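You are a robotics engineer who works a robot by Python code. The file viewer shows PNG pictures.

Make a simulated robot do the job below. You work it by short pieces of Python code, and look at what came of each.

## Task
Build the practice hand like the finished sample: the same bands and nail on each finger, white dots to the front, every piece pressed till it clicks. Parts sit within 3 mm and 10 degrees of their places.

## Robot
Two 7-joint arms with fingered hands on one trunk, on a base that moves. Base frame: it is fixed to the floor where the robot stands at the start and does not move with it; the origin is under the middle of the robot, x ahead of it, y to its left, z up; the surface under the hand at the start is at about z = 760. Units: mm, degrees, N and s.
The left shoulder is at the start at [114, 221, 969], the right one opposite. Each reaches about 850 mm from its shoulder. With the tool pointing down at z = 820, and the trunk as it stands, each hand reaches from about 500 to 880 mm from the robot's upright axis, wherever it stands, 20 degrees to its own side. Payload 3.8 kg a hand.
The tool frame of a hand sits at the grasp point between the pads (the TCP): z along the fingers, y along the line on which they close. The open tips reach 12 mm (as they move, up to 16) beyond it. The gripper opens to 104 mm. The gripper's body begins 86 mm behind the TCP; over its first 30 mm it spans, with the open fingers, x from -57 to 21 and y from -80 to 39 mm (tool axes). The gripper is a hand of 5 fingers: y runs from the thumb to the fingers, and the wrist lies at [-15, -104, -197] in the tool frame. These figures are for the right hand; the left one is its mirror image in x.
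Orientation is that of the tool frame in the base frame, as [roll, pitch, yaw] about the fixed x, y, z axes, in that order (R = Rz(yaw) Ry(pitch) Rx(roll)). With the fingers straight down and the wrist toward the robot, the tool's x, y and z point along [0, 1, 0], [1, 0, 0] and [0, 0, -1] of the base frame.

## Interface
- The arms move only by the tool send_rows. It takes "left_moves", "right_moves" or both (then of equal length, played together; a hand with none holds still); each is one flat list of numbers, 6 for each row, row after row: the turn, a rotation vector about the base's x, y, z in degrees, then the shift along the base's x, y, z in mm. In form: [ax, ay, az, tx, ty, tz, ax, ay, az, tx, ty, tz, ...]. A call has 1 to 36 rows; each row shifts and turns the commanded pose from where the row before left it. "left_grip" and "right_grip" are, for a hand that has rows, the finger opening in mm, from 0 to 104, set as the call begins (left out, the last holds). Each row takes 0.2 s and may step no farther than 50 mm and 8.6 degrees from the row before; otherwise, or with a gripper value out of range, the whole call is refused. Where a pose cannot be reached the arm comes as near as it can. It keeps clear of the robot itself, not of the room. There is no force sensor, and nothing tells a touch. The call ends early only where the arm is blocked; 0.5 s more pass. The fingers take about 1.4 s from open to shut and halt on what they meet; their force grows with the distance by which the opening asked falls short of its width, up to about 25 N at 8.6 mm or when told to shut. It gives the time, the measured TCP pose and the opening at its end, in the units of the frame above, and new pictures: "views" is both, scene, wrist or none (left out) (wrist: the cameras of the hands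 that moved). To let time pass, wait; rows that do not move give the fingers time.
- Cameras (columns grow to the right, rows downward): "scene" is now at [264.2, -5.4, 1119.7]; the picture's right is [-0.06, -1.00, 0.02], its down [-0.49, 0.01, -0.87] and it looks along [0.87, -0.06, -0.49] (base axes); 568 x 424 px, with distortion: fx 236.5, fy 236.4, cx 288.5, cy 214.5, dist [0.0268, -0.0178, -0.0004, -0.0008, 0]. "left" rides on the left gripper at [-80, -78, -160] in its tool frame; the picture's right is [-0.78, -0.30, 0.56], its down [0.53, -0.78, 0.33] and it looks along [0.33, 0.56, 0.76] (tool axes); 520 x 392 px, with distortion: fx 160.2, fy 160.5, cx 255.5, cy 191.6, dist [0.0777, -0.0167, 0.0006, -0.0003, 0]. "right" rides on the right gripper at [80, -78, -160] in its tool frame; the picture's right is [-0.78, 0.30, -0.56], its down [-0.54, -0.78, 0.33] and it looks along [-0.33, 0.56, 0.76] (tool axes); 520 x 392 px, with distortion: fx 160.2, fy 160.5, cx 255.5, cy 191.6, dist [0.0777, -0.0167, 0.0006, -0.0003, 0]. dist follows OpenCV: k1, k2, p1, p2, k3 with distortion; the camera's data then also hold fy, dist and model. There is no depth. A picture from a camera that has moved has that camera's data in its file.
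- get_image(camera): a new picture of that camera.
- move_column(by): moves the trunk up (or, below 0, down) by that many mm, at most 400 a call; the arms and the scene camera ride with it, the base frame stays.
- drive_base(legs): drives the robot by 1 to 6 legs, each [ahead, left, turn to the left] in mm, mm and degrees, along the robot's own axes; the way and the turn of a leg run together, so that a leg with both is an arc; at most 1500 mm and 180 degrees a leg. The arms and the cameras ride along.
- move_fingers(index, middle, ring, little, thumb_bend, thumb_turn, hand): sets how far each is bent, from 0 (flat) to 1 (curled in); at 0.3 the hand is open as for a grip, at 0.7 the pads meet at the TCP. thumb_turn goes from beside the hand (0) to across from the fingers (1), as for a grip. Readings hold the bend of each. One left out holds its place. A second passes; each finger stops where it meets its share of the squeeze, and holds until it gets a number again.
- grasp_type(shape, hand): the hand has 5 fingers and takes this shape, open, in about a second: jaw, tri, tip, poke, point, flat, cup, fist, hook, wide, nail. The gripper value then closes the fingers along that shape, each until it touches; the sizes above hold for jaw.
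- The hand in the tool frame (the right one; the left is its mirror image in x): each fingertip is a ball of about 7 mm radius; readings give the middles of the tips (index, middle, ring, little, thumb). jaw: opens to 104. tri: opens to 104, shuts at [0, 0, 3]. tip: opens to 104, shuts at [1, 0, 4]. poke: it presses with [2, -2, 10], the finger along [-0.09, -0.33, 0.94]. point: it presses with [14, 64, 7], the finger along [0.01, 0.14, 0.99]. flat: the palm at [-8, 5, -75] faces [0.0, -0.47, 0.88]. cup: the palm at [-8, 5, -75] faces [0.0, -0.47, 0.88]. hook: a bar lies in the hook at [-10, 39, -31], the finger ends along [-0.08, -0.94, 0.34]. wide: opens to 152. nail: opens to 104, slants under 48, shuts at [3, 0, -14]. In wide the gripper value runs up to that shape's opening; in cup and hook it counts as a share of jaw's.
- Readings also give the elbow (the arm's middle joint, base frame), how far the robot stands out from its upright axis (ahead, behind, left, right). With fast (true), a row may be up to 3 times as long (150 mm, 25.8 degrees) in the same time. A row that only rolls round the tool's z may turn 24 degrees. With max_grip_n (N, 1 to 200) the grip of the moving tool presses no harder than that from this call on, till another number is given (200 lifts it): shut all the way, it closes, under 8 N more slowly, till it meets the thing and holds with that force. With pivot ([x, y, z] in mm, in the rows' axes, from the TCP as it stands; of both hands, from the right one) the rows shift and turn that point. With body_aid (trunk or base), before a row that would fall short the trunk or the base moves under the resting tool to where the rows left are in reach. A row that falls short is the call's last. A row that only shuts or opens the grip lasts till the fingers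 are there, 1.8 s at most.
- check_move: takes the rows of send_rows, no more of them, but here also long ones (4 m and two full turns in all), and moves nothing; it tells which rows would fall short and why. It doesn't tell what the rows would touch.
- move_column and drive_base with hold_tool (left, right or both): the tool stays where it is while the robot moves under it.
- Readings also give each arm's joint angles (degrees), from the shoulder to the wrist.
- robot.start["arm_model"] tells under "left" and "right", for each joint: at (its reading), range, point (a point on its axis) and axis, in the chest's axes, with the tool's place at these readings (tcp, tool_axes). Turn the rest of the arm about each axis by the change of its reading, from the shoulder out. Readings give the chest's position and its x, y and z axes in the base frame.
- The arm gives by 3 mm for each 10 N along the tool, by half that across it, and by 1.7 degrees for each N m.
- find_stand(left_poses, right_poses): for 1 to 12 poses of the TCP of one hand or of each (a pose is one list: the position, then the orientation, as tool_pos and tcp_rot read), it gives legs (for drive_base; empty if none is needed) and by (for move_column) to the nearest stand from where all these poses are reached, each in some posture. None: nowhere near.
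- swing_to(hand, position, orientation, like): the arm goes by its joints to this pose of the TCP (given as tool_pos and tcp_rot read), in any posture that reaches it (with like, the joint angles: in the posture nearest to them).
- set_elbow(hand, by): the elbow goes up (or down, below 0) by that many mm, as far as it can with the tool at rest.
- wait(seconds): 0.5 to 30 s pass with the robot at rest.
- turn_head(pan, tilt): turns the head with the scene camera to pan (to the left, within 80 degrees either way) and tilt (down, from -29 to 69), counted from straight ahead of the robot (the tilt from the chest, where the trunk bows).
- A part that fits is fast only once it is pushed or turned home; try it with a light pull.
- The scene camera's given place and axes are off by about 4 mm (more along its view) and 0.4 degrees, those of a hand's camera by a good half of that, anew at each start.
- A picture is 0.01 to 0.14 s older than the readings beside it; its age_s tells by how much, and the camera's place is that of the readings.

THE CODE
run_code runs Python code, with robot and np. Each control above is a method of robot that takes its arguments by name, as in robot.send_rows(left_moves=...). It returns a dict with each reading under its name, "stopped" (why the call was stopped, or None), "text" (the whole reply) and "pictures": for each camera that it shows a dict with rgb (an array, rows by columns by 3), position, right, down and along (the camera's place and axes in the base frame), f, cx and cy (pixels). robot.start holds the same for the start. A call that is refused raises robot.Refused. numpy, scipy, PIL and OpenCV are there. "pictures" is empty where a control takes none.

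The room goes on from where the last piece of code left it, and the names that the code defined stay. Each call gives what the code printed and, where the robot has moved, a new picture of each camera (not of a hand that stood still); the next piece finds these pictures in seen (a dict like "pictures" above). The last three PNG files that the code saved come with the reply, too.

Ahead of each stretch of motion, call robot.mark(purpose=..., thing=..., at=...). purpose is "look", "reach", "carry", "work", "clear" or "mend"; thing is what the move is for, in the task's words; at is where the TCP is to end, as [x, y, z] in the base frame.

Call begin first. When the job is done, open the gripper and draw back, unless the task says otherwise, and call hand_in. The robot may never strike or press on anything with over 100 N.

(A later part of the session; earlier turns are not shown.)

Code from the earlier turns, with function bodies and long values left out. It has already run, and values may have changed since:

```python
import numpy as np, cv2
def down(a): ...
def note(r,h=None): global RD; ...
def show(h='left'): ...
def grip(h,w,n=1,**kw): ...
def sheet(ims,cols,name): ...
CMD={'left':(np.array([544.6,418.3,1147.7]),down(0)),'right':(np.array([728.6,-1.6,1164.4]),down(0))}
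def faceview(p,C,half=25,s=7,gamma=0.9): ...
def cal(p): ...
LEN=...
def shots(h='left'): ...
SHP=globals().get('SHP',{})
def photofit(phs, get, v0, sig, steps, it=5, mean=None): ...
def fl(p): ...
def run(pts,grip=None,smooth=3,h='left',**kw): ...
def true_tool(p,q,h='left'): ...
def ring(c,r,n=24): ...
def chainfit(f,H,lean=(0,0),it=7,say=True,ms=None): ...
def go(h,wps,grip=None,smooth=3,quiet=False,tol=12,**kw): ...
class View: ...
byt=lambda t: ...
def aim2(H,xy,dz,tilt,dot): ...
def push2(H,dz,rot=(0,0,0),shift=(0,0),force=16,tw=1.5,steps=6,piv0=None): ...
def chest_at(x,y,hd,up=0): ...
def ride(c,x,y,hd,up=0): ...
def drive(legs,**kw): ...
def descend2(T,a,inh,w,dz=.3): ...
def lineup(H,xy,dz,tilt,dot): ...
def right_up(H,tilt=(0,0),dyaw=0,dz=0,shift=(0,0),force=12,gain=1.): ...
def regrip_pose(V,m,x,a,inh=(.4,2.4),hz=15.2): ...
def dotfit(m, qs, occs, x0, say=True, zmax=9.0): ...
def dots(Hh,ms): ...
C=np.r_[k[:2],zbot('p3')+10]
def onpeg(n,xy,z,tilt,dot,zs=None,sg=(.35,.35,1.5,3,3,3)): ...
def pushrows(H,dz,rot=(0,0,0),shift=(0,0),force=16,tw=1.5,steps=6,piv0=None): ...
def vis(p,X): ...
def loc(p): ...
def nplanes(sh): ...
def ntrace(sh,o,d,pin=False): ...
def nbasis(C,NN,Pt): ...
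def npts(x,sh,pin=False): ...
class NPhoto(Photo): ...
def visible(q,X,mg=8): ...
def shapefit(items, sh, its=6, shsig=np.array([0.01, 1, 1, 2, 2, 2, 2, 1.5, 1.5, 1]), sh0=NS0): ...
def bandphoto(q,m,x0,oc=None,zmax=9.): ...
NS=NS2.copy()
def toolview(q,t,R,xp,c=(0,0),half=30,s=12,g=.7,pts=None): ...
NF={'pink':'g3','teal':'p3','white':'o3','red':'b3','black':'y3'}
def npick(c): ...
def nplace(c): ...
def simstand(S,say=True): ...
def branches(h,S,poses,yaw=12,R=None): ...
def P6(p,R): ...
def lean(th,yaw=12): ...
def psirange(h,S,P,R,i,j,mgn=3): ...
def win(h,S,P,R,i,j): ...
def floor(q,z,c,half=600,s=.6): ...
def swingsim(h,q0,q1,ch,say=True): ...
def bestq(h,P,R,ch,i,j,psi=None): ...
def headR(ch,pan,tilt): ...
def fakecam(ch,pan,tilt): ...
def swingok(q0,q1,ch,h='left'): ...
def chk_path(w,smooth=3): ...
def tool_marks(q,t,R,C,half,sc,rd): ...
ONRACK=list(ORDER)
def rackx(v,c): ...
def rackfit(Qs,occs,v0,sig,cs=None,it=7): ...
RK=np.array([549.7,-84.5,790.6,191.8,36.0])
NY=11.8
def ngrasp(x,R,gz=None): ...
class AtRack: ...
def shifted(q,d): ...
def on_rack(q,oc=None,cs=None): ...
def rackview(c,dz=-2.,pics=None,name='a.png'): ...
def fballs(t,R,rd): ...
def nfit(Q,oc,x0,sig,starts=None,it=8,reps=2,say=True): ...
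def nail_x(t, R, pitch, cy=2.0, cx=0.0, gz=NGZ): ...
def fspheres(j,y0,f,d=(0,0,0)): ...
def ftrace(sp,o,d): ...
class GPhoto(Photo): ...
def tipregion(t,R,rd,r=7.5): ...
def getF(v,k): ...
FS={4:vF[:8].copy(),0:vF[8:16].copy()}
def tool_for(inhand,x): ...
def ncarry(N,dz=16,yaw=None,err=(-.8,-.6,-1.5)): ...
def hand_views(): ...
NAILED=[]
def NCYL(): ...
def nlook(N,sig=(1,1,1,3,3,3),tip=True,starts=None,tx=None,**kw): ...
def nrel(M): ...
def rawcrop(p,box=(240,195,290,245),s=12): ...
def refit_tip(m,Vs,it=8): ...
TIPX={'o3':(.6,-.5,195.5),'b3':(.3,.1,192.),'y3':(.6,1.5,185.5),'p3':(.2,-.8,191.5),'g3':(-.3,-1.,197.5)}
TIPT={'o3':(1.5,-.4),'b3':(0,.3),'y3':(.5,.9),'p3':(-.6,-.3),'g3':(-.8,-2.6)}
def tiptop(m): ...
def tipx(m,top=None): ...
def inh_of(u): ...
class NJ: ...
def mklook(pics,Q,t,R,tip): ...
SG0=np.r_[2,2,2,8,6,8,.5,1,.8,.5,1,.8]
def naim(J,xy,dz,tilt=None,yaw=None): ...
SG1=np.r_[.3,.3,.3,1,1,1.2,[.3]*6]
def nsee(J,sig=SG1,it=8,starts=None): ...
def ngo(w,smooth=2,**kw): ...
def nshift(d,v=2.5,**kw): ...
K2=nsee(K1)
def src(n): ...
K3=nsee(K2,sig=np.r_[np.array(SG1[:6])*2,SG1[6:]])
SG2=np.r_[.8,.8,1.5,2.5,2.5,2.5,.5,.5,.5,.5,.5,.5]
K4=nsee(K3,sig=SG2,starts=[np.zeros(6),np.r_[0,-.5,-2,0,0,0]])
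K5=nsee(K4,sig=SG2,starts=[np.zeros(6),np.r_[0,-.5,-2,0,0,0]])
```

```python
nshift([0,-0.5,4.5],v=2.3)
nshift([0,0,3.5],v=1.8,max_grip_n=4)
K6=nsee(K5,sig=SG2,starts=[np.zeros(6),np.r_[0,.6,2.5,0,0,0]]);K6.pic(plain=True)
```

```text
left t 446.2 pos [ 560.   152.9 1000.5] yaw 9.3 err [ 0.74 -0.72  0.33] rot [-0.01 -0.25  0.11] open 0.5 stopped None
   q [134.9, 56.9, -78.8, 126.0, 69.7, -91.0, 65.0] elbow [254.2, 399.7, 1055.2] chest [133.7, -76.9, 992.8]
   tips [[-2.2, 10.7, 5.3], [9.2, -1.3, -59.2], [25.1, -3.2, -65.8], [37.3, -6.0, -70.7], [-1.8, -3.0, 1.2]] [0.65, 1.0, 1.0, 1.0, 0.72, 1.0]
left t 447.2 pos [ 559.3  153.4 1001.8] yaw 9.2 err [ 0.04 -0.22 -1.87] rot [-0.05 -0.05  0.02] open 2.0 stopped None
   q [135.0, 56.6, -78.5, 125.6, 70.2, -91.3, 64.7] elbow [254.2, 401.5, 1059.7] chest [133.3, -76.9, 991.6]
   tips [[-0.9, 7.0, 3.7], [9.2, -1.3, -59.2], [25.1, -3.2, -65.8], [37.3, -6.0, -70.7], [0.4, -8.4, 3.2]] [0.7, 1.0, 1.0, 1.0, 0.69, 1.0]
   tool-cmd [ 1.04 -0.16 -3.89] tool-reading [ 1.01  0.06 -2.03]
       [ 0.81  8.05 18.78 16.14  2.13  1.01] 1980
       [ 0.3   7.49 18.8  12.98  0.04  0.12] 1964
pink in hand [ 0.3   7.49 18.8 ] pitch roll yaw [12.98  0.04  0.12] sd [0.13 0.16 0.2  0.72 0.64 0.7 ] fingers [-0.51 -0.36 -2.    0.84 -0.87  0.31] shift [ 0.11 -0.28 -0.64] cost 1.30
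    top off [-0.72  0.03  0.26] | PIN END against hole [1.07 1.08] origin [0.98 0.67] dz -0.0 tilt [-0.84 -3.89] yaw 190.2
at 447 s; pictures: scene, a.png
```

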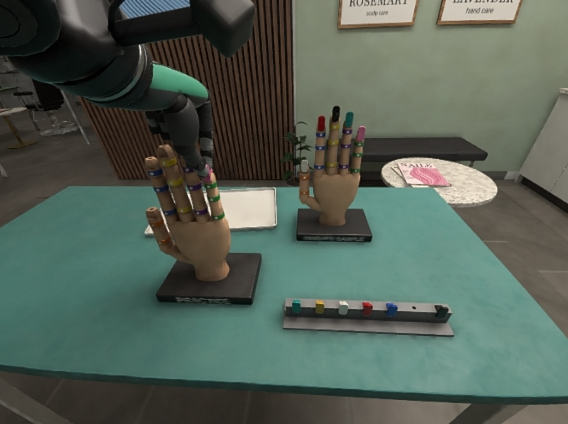

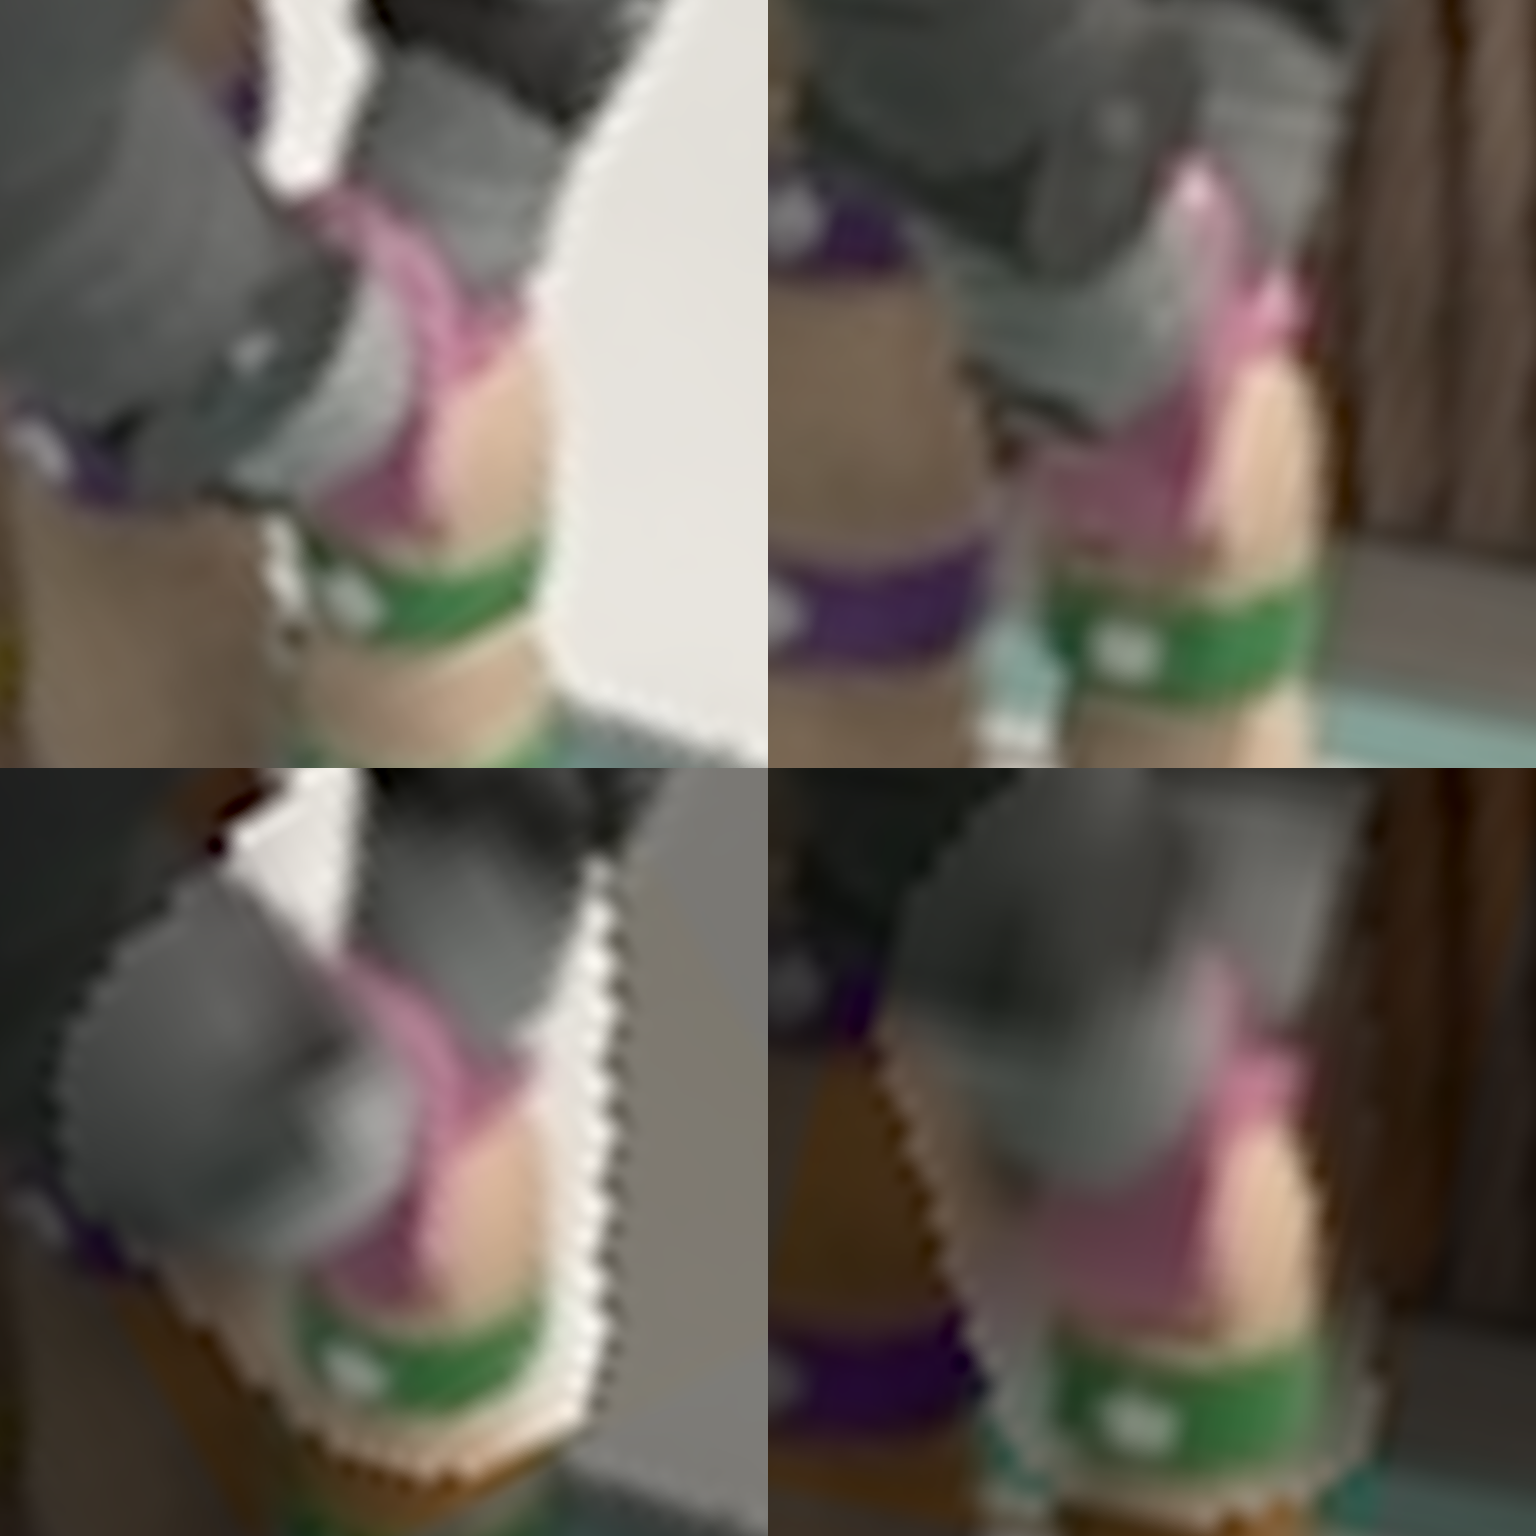

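```python
p0,R0=CMD['left']
robot.mark(purpose="clear",thing="pink nail",at=fl(p0+[-6,-4,32]))
grip('left',14)
go('left',[(p0+[-1,0,12],R0,6),(p0+[-6,-4,32],R0,12)],smooth=2)
NAILED.append('pink');print(NAILED);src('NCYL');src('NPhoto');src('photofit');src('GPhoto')
```

```text
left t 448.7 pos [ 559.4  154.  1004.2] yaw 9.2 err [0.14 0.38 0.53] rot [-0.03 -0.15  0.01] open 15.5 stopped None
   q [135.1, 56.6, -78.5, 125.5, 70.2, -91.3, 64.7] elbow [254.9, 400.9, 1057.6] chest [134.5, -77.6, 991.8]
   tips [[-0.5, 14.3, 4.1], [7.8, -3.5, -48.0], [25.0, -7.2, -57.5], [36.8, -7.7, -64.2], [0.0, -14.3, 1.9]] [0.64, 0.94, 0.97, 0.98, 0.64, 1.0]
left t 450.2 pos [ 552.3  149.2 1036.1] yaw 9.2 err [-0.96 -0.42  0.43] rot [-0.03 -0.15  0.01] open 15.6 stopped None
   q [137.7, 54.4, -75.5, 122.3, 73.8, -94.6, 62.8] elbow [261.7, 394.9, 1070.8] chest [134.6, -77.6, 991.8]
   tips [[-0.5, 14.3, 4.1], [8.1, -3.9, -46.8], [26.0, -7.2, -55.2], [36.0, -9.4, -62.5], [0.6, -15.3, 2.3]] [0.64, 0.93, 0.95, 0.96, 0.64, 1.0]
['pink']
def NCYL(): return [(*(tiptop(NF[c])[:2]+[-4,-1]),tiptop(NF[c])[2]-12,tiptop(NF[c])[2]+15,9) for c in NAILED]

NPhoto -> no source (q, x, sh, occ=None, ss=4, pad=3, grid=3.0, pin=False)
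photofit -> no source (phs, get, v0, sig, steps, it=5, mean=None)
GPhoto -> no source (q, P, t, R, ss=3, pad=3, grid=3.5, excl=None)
at 450 s; pictures: scene, left
```

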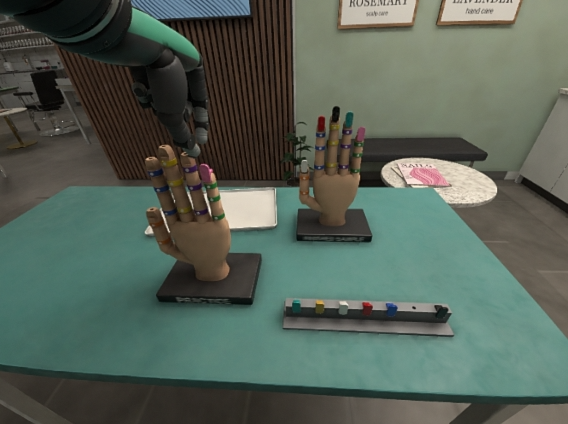

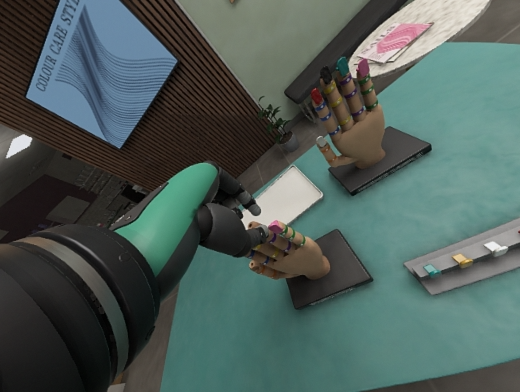

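```python
open('lib32.py','w').write('''
def nfree(c,views=None,name='a.png',x0=None,say=True):
    # a nail that stands on its finger, the hand off it
    pics,Q,t,R=views or hand_views();m=NF[c];rd=pics[0]['read'];T_=np.array(rd['left_fingertips']);fs=[fspheres(4,T_[4,1],FS[4],np.zeros(3)),fspheres(0,T_[0,1],FS[0],np.zeros(3))]
    x0=np.r_[tiptop(m),TIPT[m],TIPX[m][2]] if x0 is None else x0
    P=np.vstack([npts(x0,NS,True),npts(x0,NS,True)+[0,0,1.5]]+[ring(tipx(m)[:3]+[0,0,z],SHP[m][0]*k,16) for z,k in((0,1),(LEN[m],.75))])
    phs=[GPhoto(q,P,t,R) for q in Q]
    for p in phs: p.wt=np.ones(p.m.sum())
    def get(v,k):
        x=v[:6].copy();x[:3]=v[6:9]+v[:3];return x,fs,(m,tipx(m,v[6:9]))
    v0=np.r_[0,0,0,x0[3:],x0[:3]];v,sd,cs=photofit(phs,get,v0,np.r_[.6,.6,2,4,4,8,1.5,1.5,.8],np.r_[.3,.3,.4,1.2,1.2,2,.3,.3,.4],10)
    x=get(v,0)[0]
    for k,p in enumerate(phs): p.linear(p.cover(*get(v,k)),4)
    if say: print(c,'origin against the top',v[:3],'tilt',v[3:5],'yaw %.1f'%v[5],'sd',sd[:6],'top off',v[6:9]-tiptop(m),'cost %.2f'%(cs/sum(p.m.sum() for p in phs)))
    C=x[:3]+[-5,-1,-2];sheet([faceview(q,C,24,16,.65) for q in Q]+[p.pics(C,24,16)[1] for p in phs],2,name);return v,x
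''');exec(open('lib32.py').read())
V=hand_views();v,x=nfree('pink',V)
```

```text
tool-cmd [-0.62 -0.23 -1.89] tool-reading [ 0.34  0.19 -2.32]
pink origin against the top [ 0.09 -0.01  0.6 ] tilt [-0.17 -1.71] yaw 189.1 sd [0.14 0.14 0.13 0.27 0.44 0.48] top off [-1.41 -0.56  0.16] cost 1.03
at 450 s; pictures: a.png
```

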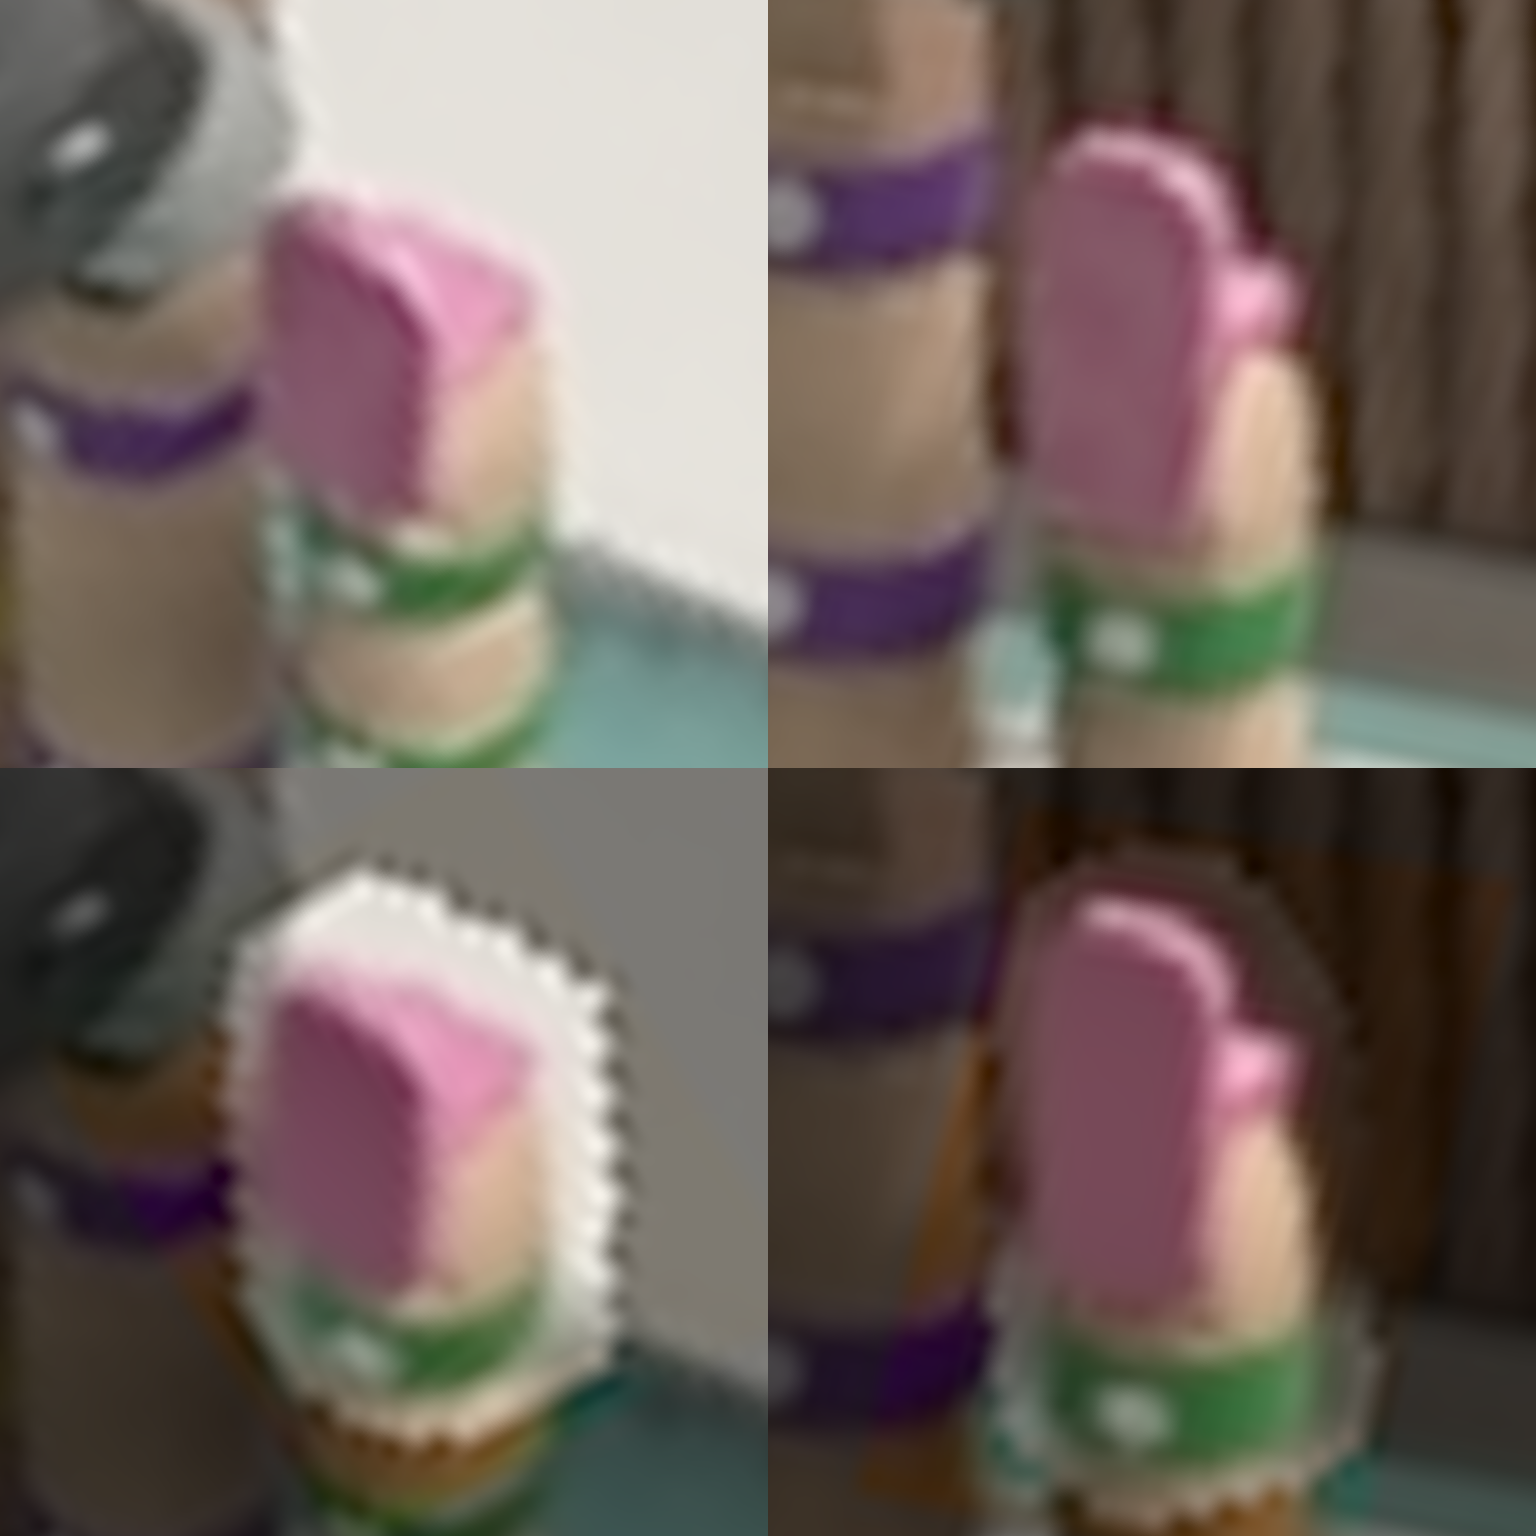

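```python
print(TIPX,TIPT)
for q in V[1]:
    d=np.array(q['position'])-tiptop('g3');print(q['cam'],q['position'],'azimuth',np.degrees(np.arctan2(d[1],d[0]))%360,'elev',np.degrees(np.arctan2(d[2],np.hypot(*d[:2]))),'dist',np.linalg.norm(d))
import glob,re
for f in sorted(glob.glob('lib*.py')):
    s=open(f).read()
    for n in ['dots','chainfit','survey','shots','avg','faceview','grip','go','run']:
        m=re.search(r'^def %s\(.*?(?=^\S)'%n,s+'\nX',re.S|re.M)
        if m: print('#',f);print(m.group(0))
```

```text
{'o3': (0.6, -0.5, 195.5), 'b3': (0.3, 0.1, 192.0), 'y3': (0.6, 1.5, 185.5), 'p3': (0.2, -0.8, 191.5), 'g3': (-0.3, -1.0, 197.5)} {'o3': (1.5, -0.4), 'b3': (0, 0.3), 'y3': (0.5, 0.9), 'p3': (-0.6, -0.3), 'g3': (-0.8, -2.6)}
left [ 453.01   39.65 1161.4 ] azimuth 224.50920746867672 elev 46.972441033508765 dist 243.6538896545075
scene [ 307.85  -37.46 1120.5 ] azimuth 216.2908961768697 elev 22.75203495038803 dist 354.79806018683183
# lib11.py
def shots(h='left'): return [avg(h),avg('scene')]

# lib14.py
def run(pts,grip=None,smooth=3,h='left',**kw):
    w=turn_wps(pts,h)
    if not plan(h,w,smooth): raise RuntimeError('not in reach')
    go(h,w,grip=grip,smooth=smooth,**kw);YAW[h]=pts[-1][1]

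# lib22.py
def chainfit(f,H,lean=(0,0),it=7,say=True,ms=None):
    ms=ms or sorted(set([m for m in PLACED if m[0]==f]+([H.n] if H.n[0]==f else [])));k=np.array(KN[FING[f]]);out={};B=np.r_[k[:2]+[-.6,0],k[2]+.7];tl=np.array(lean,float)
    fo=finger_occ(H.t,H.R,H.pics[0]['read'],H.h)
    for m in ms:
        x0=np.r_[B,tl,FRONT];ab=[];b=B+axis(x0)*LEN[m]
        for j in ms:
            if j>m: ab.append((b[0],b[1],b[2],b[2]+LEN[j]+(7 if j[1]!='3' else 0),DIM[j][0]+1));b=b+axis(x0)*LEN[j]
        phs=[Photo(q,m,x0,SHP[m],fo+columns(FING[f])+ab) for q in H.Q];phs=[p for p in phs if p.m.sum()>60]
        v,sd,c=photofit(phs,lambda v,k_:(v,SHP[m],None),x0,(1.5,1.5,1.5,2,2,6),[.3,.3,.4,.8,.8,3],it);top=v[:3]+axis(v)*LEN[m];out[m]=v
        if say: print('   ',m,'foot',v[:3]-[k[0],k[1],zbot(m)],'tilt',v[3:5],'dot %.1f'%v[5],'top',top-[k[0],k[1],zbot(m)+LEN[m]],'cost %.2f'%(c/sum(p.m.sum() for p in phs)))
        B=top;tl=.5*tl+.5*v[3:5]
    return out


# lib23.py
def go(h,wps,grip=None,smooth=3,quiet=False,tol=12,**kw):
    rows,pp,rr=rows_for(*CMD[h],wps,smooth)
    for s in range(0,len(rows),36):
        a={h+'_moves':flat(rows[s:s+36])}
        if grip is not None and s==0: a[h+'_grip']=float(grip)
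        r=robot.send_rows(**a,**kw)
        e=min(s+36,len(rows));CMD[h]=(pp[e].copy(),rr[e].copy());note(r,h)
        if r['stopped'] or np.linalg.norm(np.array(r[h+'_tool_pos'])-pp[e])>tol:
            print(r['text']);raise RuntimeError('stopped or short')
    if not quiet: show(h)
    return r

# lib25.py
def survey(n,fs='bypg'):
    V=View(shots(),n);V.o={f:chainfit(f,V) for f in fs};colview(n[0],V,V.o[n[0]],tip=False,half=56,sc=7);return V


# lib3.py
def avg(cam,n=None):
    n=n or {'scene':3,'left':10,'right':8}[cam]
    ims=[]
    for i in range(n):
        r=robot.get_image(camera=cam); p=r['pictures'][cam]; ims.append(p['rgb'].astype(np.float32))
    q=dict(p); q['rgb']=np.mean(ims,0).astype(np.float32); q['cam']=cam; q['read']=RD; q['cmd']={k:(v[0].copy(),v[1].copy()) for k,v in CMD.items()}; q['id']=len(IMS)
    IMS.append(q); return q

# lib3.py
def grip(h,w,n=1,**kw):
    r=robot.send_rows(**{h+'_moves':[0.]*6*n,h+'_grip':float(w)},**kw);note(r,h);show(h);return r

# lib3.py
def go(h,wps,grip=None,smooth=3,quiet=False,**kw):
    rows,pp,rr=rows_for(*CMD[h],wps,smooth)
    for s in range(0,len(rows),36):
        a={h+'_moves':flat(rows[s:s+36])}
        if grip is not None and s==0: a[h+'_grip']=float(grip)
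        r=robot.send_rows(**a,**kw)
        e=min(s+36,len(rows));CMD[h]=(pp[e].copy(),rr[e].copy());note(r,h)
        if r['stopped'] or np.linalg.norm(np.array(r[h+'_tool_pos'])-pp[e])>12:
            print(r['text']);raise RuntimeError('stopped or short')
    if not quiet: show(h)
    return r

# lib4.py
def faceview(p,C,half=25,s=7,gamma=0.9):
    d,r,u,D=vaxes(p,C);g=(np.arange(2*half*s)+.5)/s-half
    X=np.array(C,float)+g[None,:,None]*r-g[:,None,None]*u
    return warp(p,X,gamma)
at 450 s; pictures: none, as the robot has not moved
```

```python
VV=View(shots(),'g3')
for f in 'gp': o=chainfit(f,VV)
print('earlier pictures (nail still above)')
class Hh: pass
for K in (K2,K3):
    h=Hh();L=K.looks[-1];h.Q=L['Q'];h.t=L['t'];h.R=L['R'];h.pics=L['pics'];h.h='left';h.n='g3';chainfit('g',h)
C=tiptop('g3')+[0,0,-30]
sheet([faceview(q,C,50,8,.7) for q in VV.Q],2,'a.png')
import glob,re
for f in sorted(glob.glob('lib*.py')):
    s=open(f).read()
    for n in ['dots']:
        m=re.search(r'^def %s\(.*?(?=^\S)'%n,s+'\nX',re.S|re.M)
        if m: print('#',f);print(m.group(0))
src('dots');print(SHP['g3'])
```

```text
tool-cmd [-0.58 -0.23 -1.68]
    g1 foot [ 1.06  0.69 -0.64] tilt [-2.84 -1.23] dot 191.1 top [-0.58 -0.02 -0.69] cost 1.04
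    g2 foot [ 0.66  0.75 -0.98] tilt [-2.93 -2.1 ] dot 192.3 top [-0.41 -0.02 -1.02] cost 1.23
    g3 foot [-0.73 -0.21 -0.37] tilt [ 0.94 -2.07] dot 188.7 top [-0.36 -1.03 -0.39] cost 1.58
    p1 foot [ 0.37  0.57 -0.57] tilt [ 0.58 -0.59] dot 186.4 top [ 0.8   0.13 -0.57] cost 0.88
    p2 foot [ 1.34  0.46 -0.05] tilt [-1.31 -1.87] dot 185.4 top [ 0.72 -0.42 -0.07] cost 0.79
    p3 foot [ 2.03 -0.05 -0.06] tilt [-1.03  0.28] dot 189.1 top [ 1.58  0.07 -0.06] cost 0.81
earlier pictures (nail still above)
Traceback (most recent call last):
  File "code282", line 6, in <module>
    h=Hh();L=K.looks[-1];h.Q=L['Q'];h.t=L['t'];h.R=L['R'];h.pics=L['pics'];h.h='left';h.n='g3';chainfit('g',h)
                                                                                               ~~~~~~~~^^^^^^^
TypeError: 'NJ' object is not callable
at 450 s; pictures: none, as the robot has not moved
```

```python
import glob,re,ast
names={}
for f_ in sorted(glob.glob('lib*.py')):
    s_=open(f_).read()
    for nd in ast.parse(s_).body:
        if isinstance(nd,(ast.FunctionDef,ast.ClassDef)): names[nd.name]=(f_,ast.get_source_segment(s_,nd))
print([n_ for n_ in names if len(n_)<=2]);print(names['K']);exec(names['K'][1])
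print([n_ for n_ in names if not callable(globals().get(n_))])
for KK in (K2,K3):
    hh=Hh();LL=KK.looks[-1];hh.Q=LL['Q'];hh.t=LL['t'];hh.R=LL['R'];hh.pics=LL['pics'];hh.h='left';hh.n='g3';chainfit('g',hh)
sheet([faceview(q_,tiptop('g3')+[0,0,-30],50,8,.7) for q_ in VV.Q],2,'a.png')
print(names['dots'][1] if 'dots' in names else None);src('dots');print(SHP['g3'])
```

```text
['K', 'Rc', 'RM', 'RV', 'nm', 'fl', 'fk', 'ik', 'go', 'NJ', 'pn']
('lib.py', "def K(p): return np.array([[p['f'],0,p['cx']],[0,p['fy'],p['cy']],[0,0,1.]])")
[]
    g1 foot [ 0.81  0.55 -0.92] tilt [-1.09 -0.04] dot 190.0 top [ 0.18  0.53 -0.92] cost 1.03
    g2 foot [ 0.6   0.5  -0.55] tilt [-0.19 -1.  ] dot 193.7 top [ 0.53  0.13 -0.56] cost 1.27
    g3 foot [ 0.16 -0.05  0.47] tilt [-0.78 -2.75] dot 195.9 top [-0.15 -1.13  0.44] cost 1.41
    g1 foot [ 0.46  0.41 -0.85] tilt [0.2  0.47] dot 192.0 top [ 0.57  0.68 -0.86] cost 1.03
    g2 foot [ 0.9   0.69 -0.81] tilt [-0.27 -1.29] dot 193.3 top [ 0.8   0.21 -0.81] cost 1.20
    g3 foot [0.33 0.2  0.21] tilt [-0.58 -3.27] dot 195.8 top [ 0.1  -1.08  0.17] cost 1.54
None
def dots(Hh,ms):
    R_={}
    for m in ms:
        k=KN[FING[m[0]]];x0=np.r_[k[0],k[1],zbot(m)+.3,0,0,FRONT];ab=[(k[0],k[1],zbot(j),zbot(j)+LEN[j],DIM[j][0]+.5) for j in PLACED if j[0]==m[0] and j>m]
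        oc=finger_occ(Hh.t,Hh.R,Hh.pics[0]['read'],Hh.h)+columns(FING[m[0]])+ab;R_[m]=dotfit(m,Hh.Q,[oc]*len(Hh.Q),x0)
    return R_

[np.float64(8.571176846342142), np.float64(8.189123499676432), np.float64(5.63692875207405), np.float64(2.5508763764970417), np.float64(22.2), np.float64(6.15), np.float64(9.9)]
at 450 s; pictures: a.png
```

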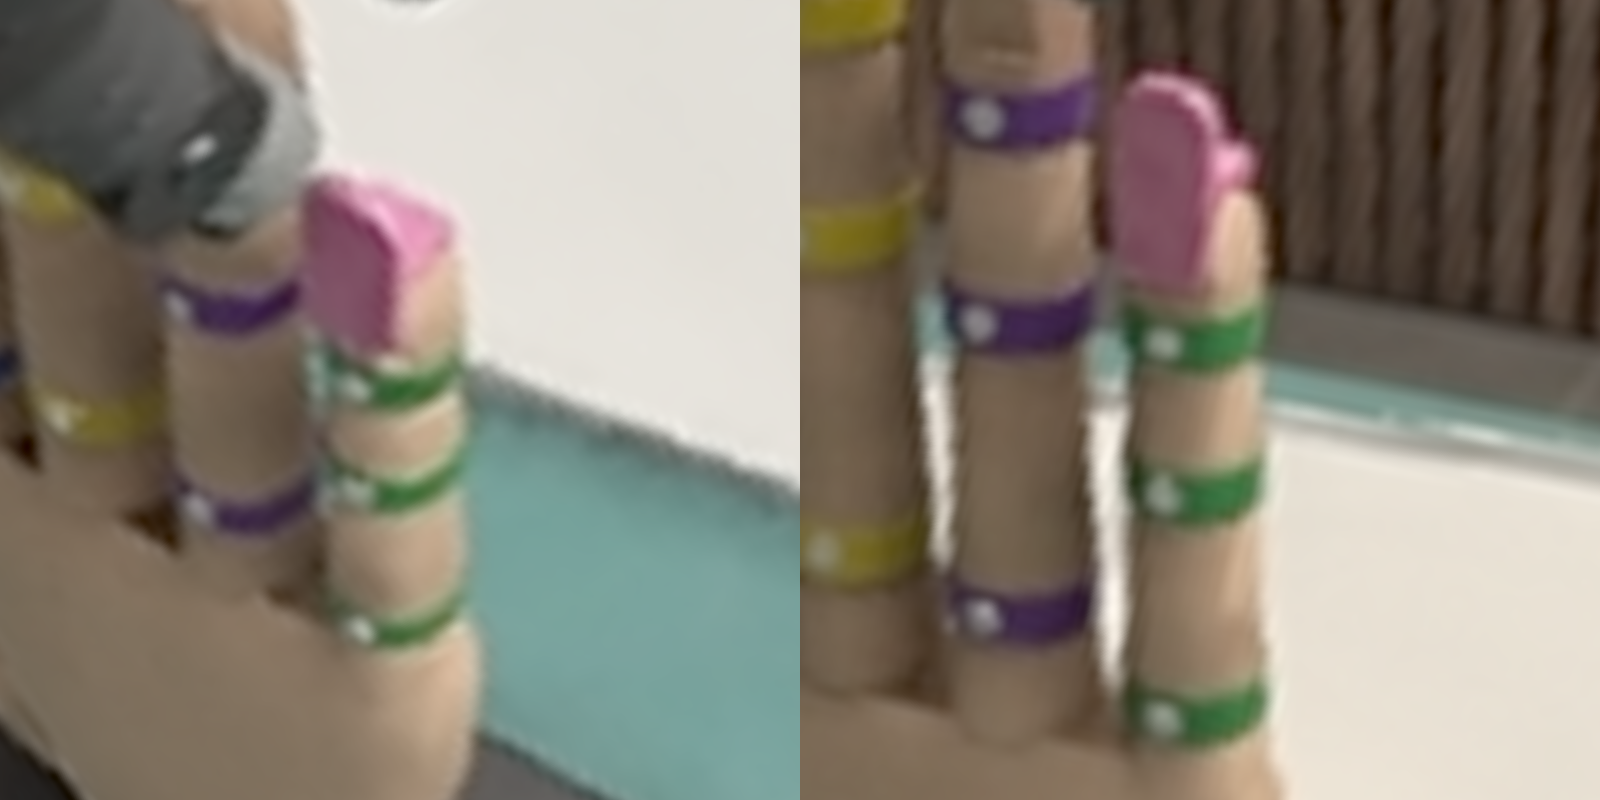

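```python
print(names['dotfit'][1] if 'dotfit' in names else None)
def ashh(LL):
    hh=Hh();hh.Q=LL['Q'];hh.t=LL['t'];hh.R=LL['R'];hh.pics=LL['pics'];hh.h='left';hh.n='g3';return hh
for nm_,hh in [('K2',ashh(K2.looks[-1])),('K3',ashh(K3.looks[-1])),('K5',ashh(K5.looks[-1])),('K6',ashh(K6.looks[-1])),('now',VV)]:
    print(nm_);dots(hh,['g1','g2','g3'])
```

```text
None
K2
   g1 left 190.5+-1.1 scene 190.9+-1.2
   g2 left 194.1+-1.4 scene 193.2+-1.1
   g3 left 196.1+-1.2 scene 195.2+-1.8
K3
   g1 left 193.9+-1.4 scene 190.9+-1.3
   g2 left 192.5+-1.6 scene 193.0+-1.1
   g3 left 195.9+-1.4 scene 194.9+-1.6
K5
   g1 left 193.4+-1.3 scene 191.7+-1.3
   g2 left 194.0+-1.8 scene 191.6+-1.1
   g3 left 197.1+-1.3 scene 197.0+-1.5
K6
   g1 left 190.5+-1.5 scene 192.7+-1.1
   g2 left 190.1+-1.3 scene 192.1+-1.1
   g3 left 191.8+-1.6 scene 190.0+-1.4
now
   g1 left 194.7+-1.5 scene 190.2+-1.3
   g2 left 193.7+-1.6 scene 191.1+-1.0
   g3 left 193.4+-1.6 scene 188.8+-1.4
at 450 s; pictures: none, as the robot has not moved
```

```python
TIPX['g3']=(-0.8,-1.2,191.);TIPT['g3']=(-0.5,-2.2)
c_='teal';g_=ngrasp(rackx(RK,c_),down(NY))+[1.2,0,1.5];print(g_,ONRACK)
robot.mark(purpose="reach",thing="teal nail",at=fl(g_))
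run([(np.array([532,85,1015]),NY,40),(g_+[-3,6,75],NY,48),(g_+[0,0,18],NY,18)])
RV1=rackview(c_)
```

```text
[520.24  19.02 809.4 ] ['teal', 'yellow', 'white', 'red', 'blue', 'black']
11 rows: every row is in reach | model: arm clearance 144, ik err 0.2, lowest elbow 1030, margin 14, max step 6, q end [123.  36. -91. 130.  64. -92.  96.] elbow [ 351.  335. 1030.]
left t 452.7 pos [518.9  18.7 827.2] yaw 11.7 err [-1.34 -0.32 -0.2 ] rot [-0.12  0.08 -0.1 ] open 15.6 stopped None
   q [125.6, 36.2, -89.7, 130.8, 66.9, -92.9, 95.5] elbow [353.3, 338.3, 1021.2] chest [139.6, -76.0, 978.0]
   tips [[-0.5, 14.3, 4.1], [8.1, -3.9, -46.8], [26.0, -7.2, -55.2], [36.0, -9.4, -62.5], [0.0, -14.6, 3.2]] [0.64, 0.93, 0.95, 0.96, 0.64, 1.0]
    scene rack seen off by [ 0.87 -0.07  1.01] [0.18 0.06 0.23] 4 0.69
   teal way to the grasp (tool axes) [ 0.34  1.05 18.3 ] sd [0.11 0.18] cost 0.85 tool-reading [-0.82 -0.17 -1.  ]
at 453 s; pictures: scene, left, a.png
```

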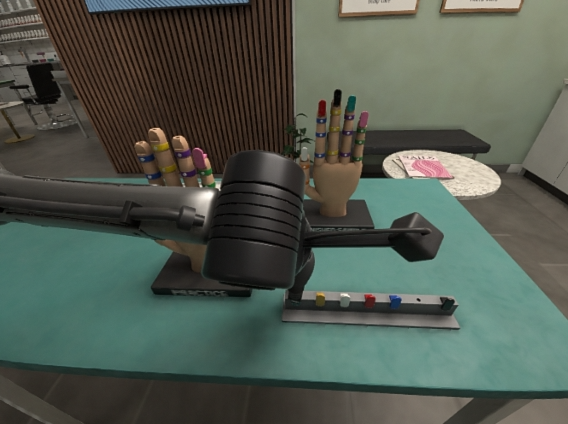

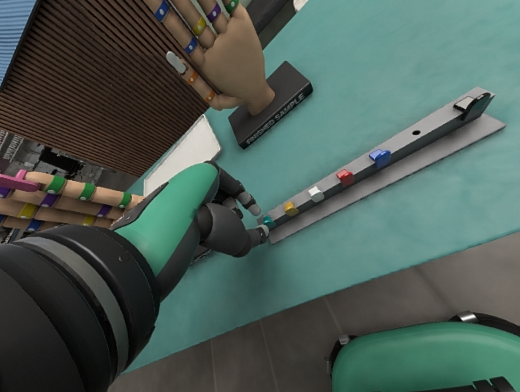

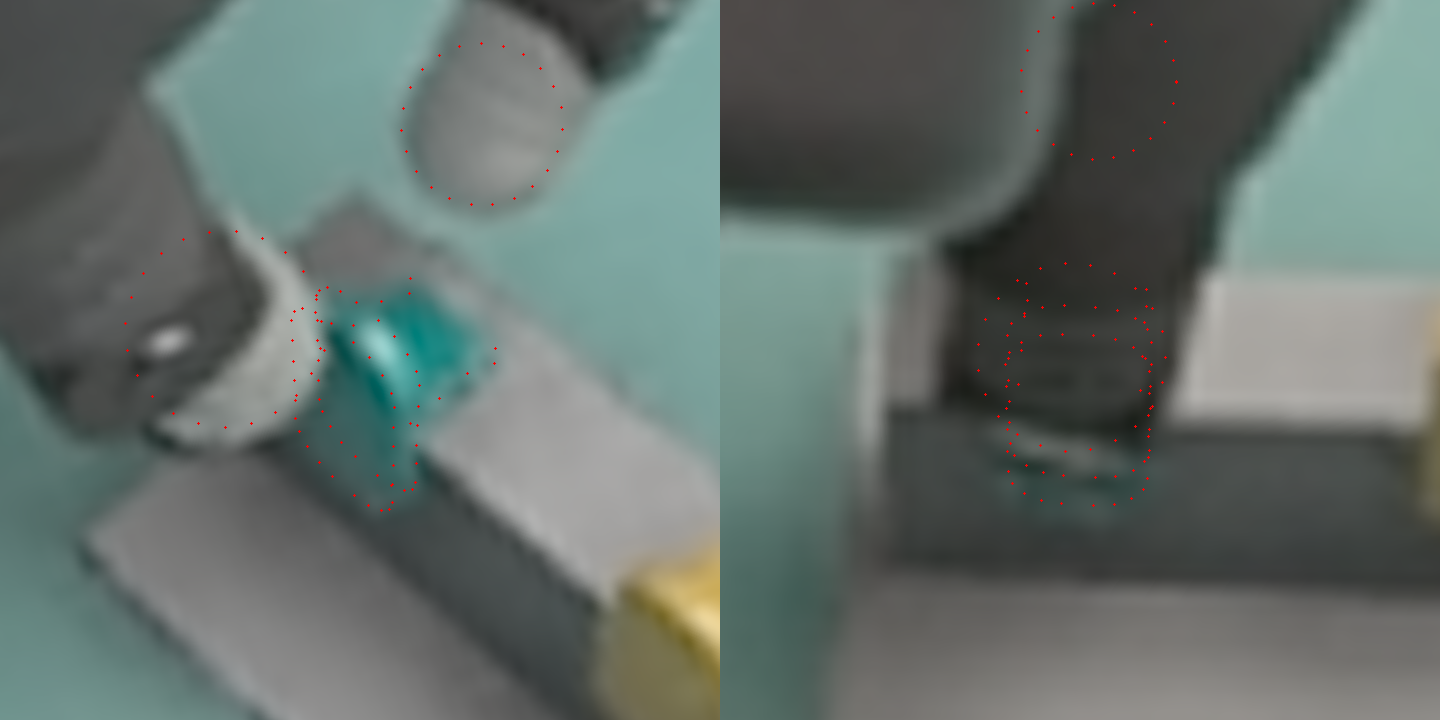

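```python
p0,R0=CMD['left'];d_=R0@RV1['e'];print(d_)
go('left',[(p0+[d_[0],d_[1],-8],R0,8),(p0+d_,R0,5)],smooth=2)
RV2=rackview(c_)
```

```text
[  0.96   0.54 -18.3 ]
left t 454.0 pos [520.8  18.8 808.8] yaw 11.7 err [-0.4  -0.76 -0.3 ] rot [-0.12  0.08 -0.1 ] open 15.6 stopped None
   q [123.7, 36.1, -91.6, 131.0, 63.8, -91.9, 96.4] elbow [356.5, 337.6, 1014.2] chest [139.5, -75.9, 978.0]
   tips [[-0.5, 14.3, 4.1], [8.1, -3.9, -46.8], [26.0, -7.2, -55.2], [36.0, -9.4, -62.5], [0.0, -14.6, 3.2]] [0.64, 0.93, 0.95, 0.96, 0.64, 1.0]
    scene rack seen off by [ 0.89 -0.02  1.2 ] [0.16 0.05 0.22] 4 0.7
   teal way to the grasp (tool axes) [ 0.24 -1.27 -0.1 ] sd [0.1  0.19] cost 0.83 tool-reading [-0.47  0.24 -1.  ]
at 454 s; pictures: scene, left, a.png
```

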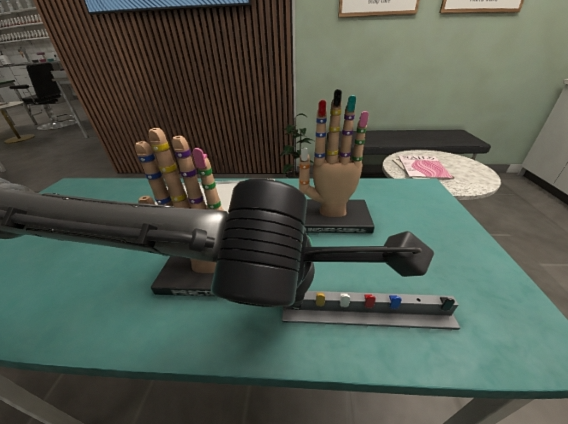

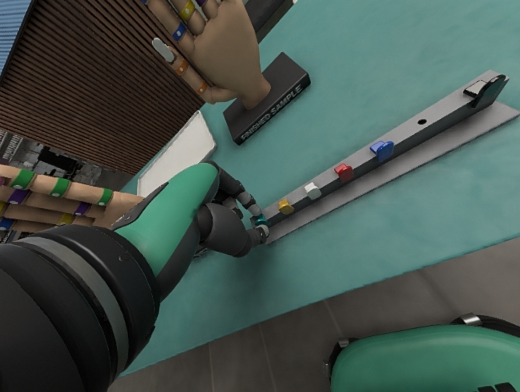

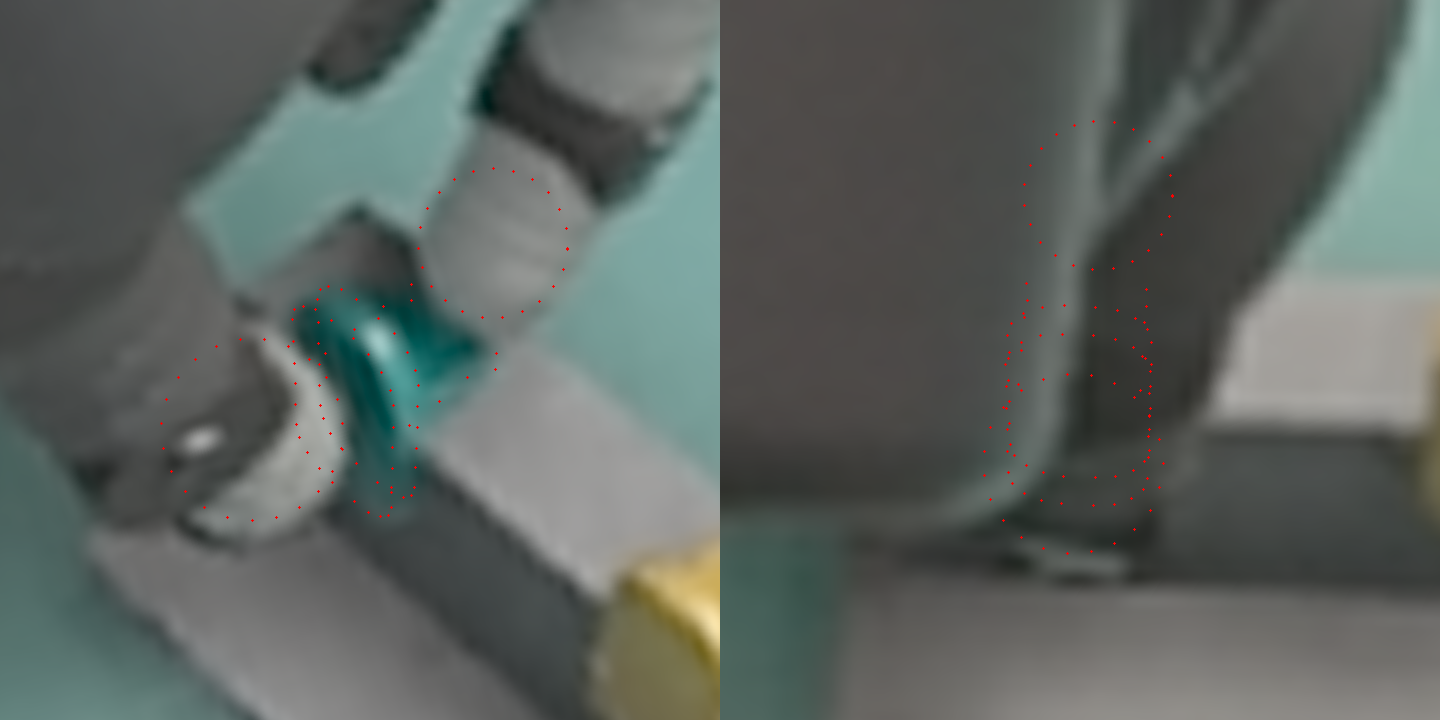

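```python
p0,R0=CMD['left'];d_=R0@np.array([0,-0.8,0])
r=robot.send_rows(left_moves=[0,0,0,*d_],left_grip=0.,max_grip_n=8);CMD['left']=(p0+d_,R0);note(r,'left');show()
if r['left_opening_mm' if 'left_opening_mm' in r else [k for k in r if 'left' in k and ('open' in k or 'grip' in k)][0]]>3.5: grip('left',0,max_grip_n=8)
print([k for k in r])
```

```text
left t 455.5 pos [520.9  18.5 809.2] yaw 11.7 err [ 0.48 -0.9   0.1 ] rot [-0.08 -0.12 -0.1 ] open 2.9 stopped None
   q [123.8, 36.0, -91.6, 131.1, 63.6, -92.0, 96.5] elbow [356.6, 338.4, 1014.0] chest [139.7, -76.0, 978.0]
   tips [[-1.3, 9.2, 4.8], [6.7, -3.8, -51.9], [24.3, -7.6, -59.8], [36.7, -8.1, -65.4], [-1.3, -9.4, 1.9]] [0.66, 0.96, 0.98, 0.99, 0.68, 1.0]
['stopped', 'text', 'clock', 'left_tool_pos', 'left_tcp_rot', 'left_opening', 'left_shape', 'left_bend', 'left_fingertips', 'left_joint angles', 'left_elbow', 'right_tool_pos', 'right_tcp_rot', 'right_opening', 'right_shape', 'right_bend', 'right_fingertips', 'right_joint angles', 'right_elbow', "left joints allow a turn about the tool's z of", 'trunk travel left (down, up)', 'robot x, y, heading', 'stands out', 'chest position', 'chest axes', 'head pan, tilt', 'pictures']
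at 456 s; pictures: scene, left
```

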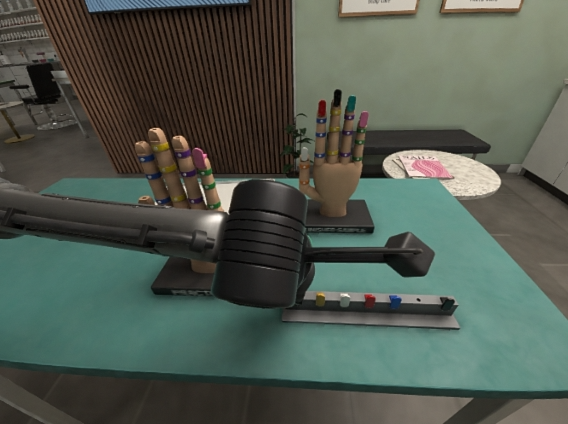

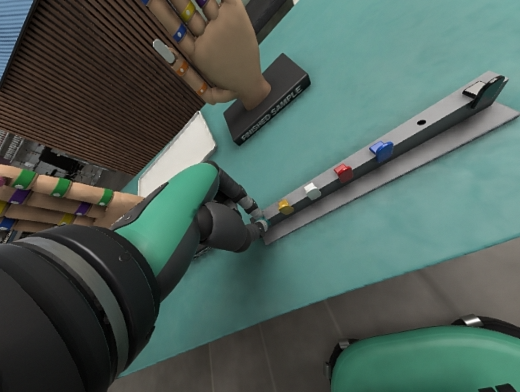

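```python
robot.mark(purpose="carry",thing="teal nail",at=fl(tiptop('p3')+[-11,-3,17]))
p0,R0=CMD['left']
go('left',[(p0+[0,0,1],R0,.5),(p0+[0,0,9],R0,3),(p0+[0,0,39],R0,12)],smooth=2)
ONRACK.remove('teal')
open('lib33.py','w').write('''
def racklook(cs):
    pics=shots();rd=pics[0]['read'];qs=on_rack(cal(pics[1]),cs=cs);ql=cal(pics[0]);t,R=true_tool(pics[0],ql);t1=np.array(rd['left_tool_pos'])+[-.8,-.2,-1];print('   tool-reading',t-rd['left_tool_pos']);ql=shifted(ql,t1-t)
    T_=np.array(rd['left_fingertips']);return mklook(pics,[ql,qs],t1,R,False),(T_[4,1],T_[0,1])
''');exec(open('lib33.py').read())
L1,y0_=racklook(['yellow','white','red','blue'])
U0=np.r_[.5,8.,17.5,14,1.5,4,np.zeros(6)];print(SG0)
N1=NJ(c_,[L1],U0,SG0,y0_,starts=[np.zeros(6),np.r_[0,0,0,-10,0,-4],np.r_[0,0,2,0,0,0]]);N1.pic(plain=True)
```

```text
left t 457.8 pos [521.3  19.6 848.2] yaw 11.7 err [0.88 0.2  0.1 ] rot [-0.12  0.08 -0.1 ] open 2.1 stopped None
   q [126.4, 35.8, -86.6, 129.4, 69.6, -94.7, 93.7] elbow [353.6, 336.6, 1027.4] chest [139.6, -75.9, 978.0]
   tips [[-1.4, 5.8, 3.7], [7.7, -1.8, -57.9], [25.7, -4.1, -66.1], [36.9, -5.9, -71.0], [-0.8, -7.6, 2.2]] [0.7, 1.0, 1.0, 1.0, 0.68, 1.0]
    scene rack seen off by [0.75 0.04 1.2 ] [0.19 0.06 0.24] 4 0.71
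   tool-reading [-1.33 -1.26 -1.  ]
[2.  2.  2.  8.  6.  8.  0.5 1.  0.8 0.5 1.  0.8]
       [ 1.03  7.41 19.46 13.55  0.13  2.53] 994
       [ 0.78  6.79 18.85  7.54 -3.26  3.54] 997
       [ 0.9   7.23 19.2  12.88  2.19  1.62] 990
teal in hand [ 0.9   7.23 19.2 ] pitch roll yaw [12.88  2.19  1.62] sd [0.19 0.17 0.29 0.62 0.71 1.01] fingers [-0.77 -0.33 -1.08  0.24  1.8   0.39] shift [ 0.29 -0.99 -1.2 ] cost 0.99
at 458 s; pictures: scene, left, a.png
```

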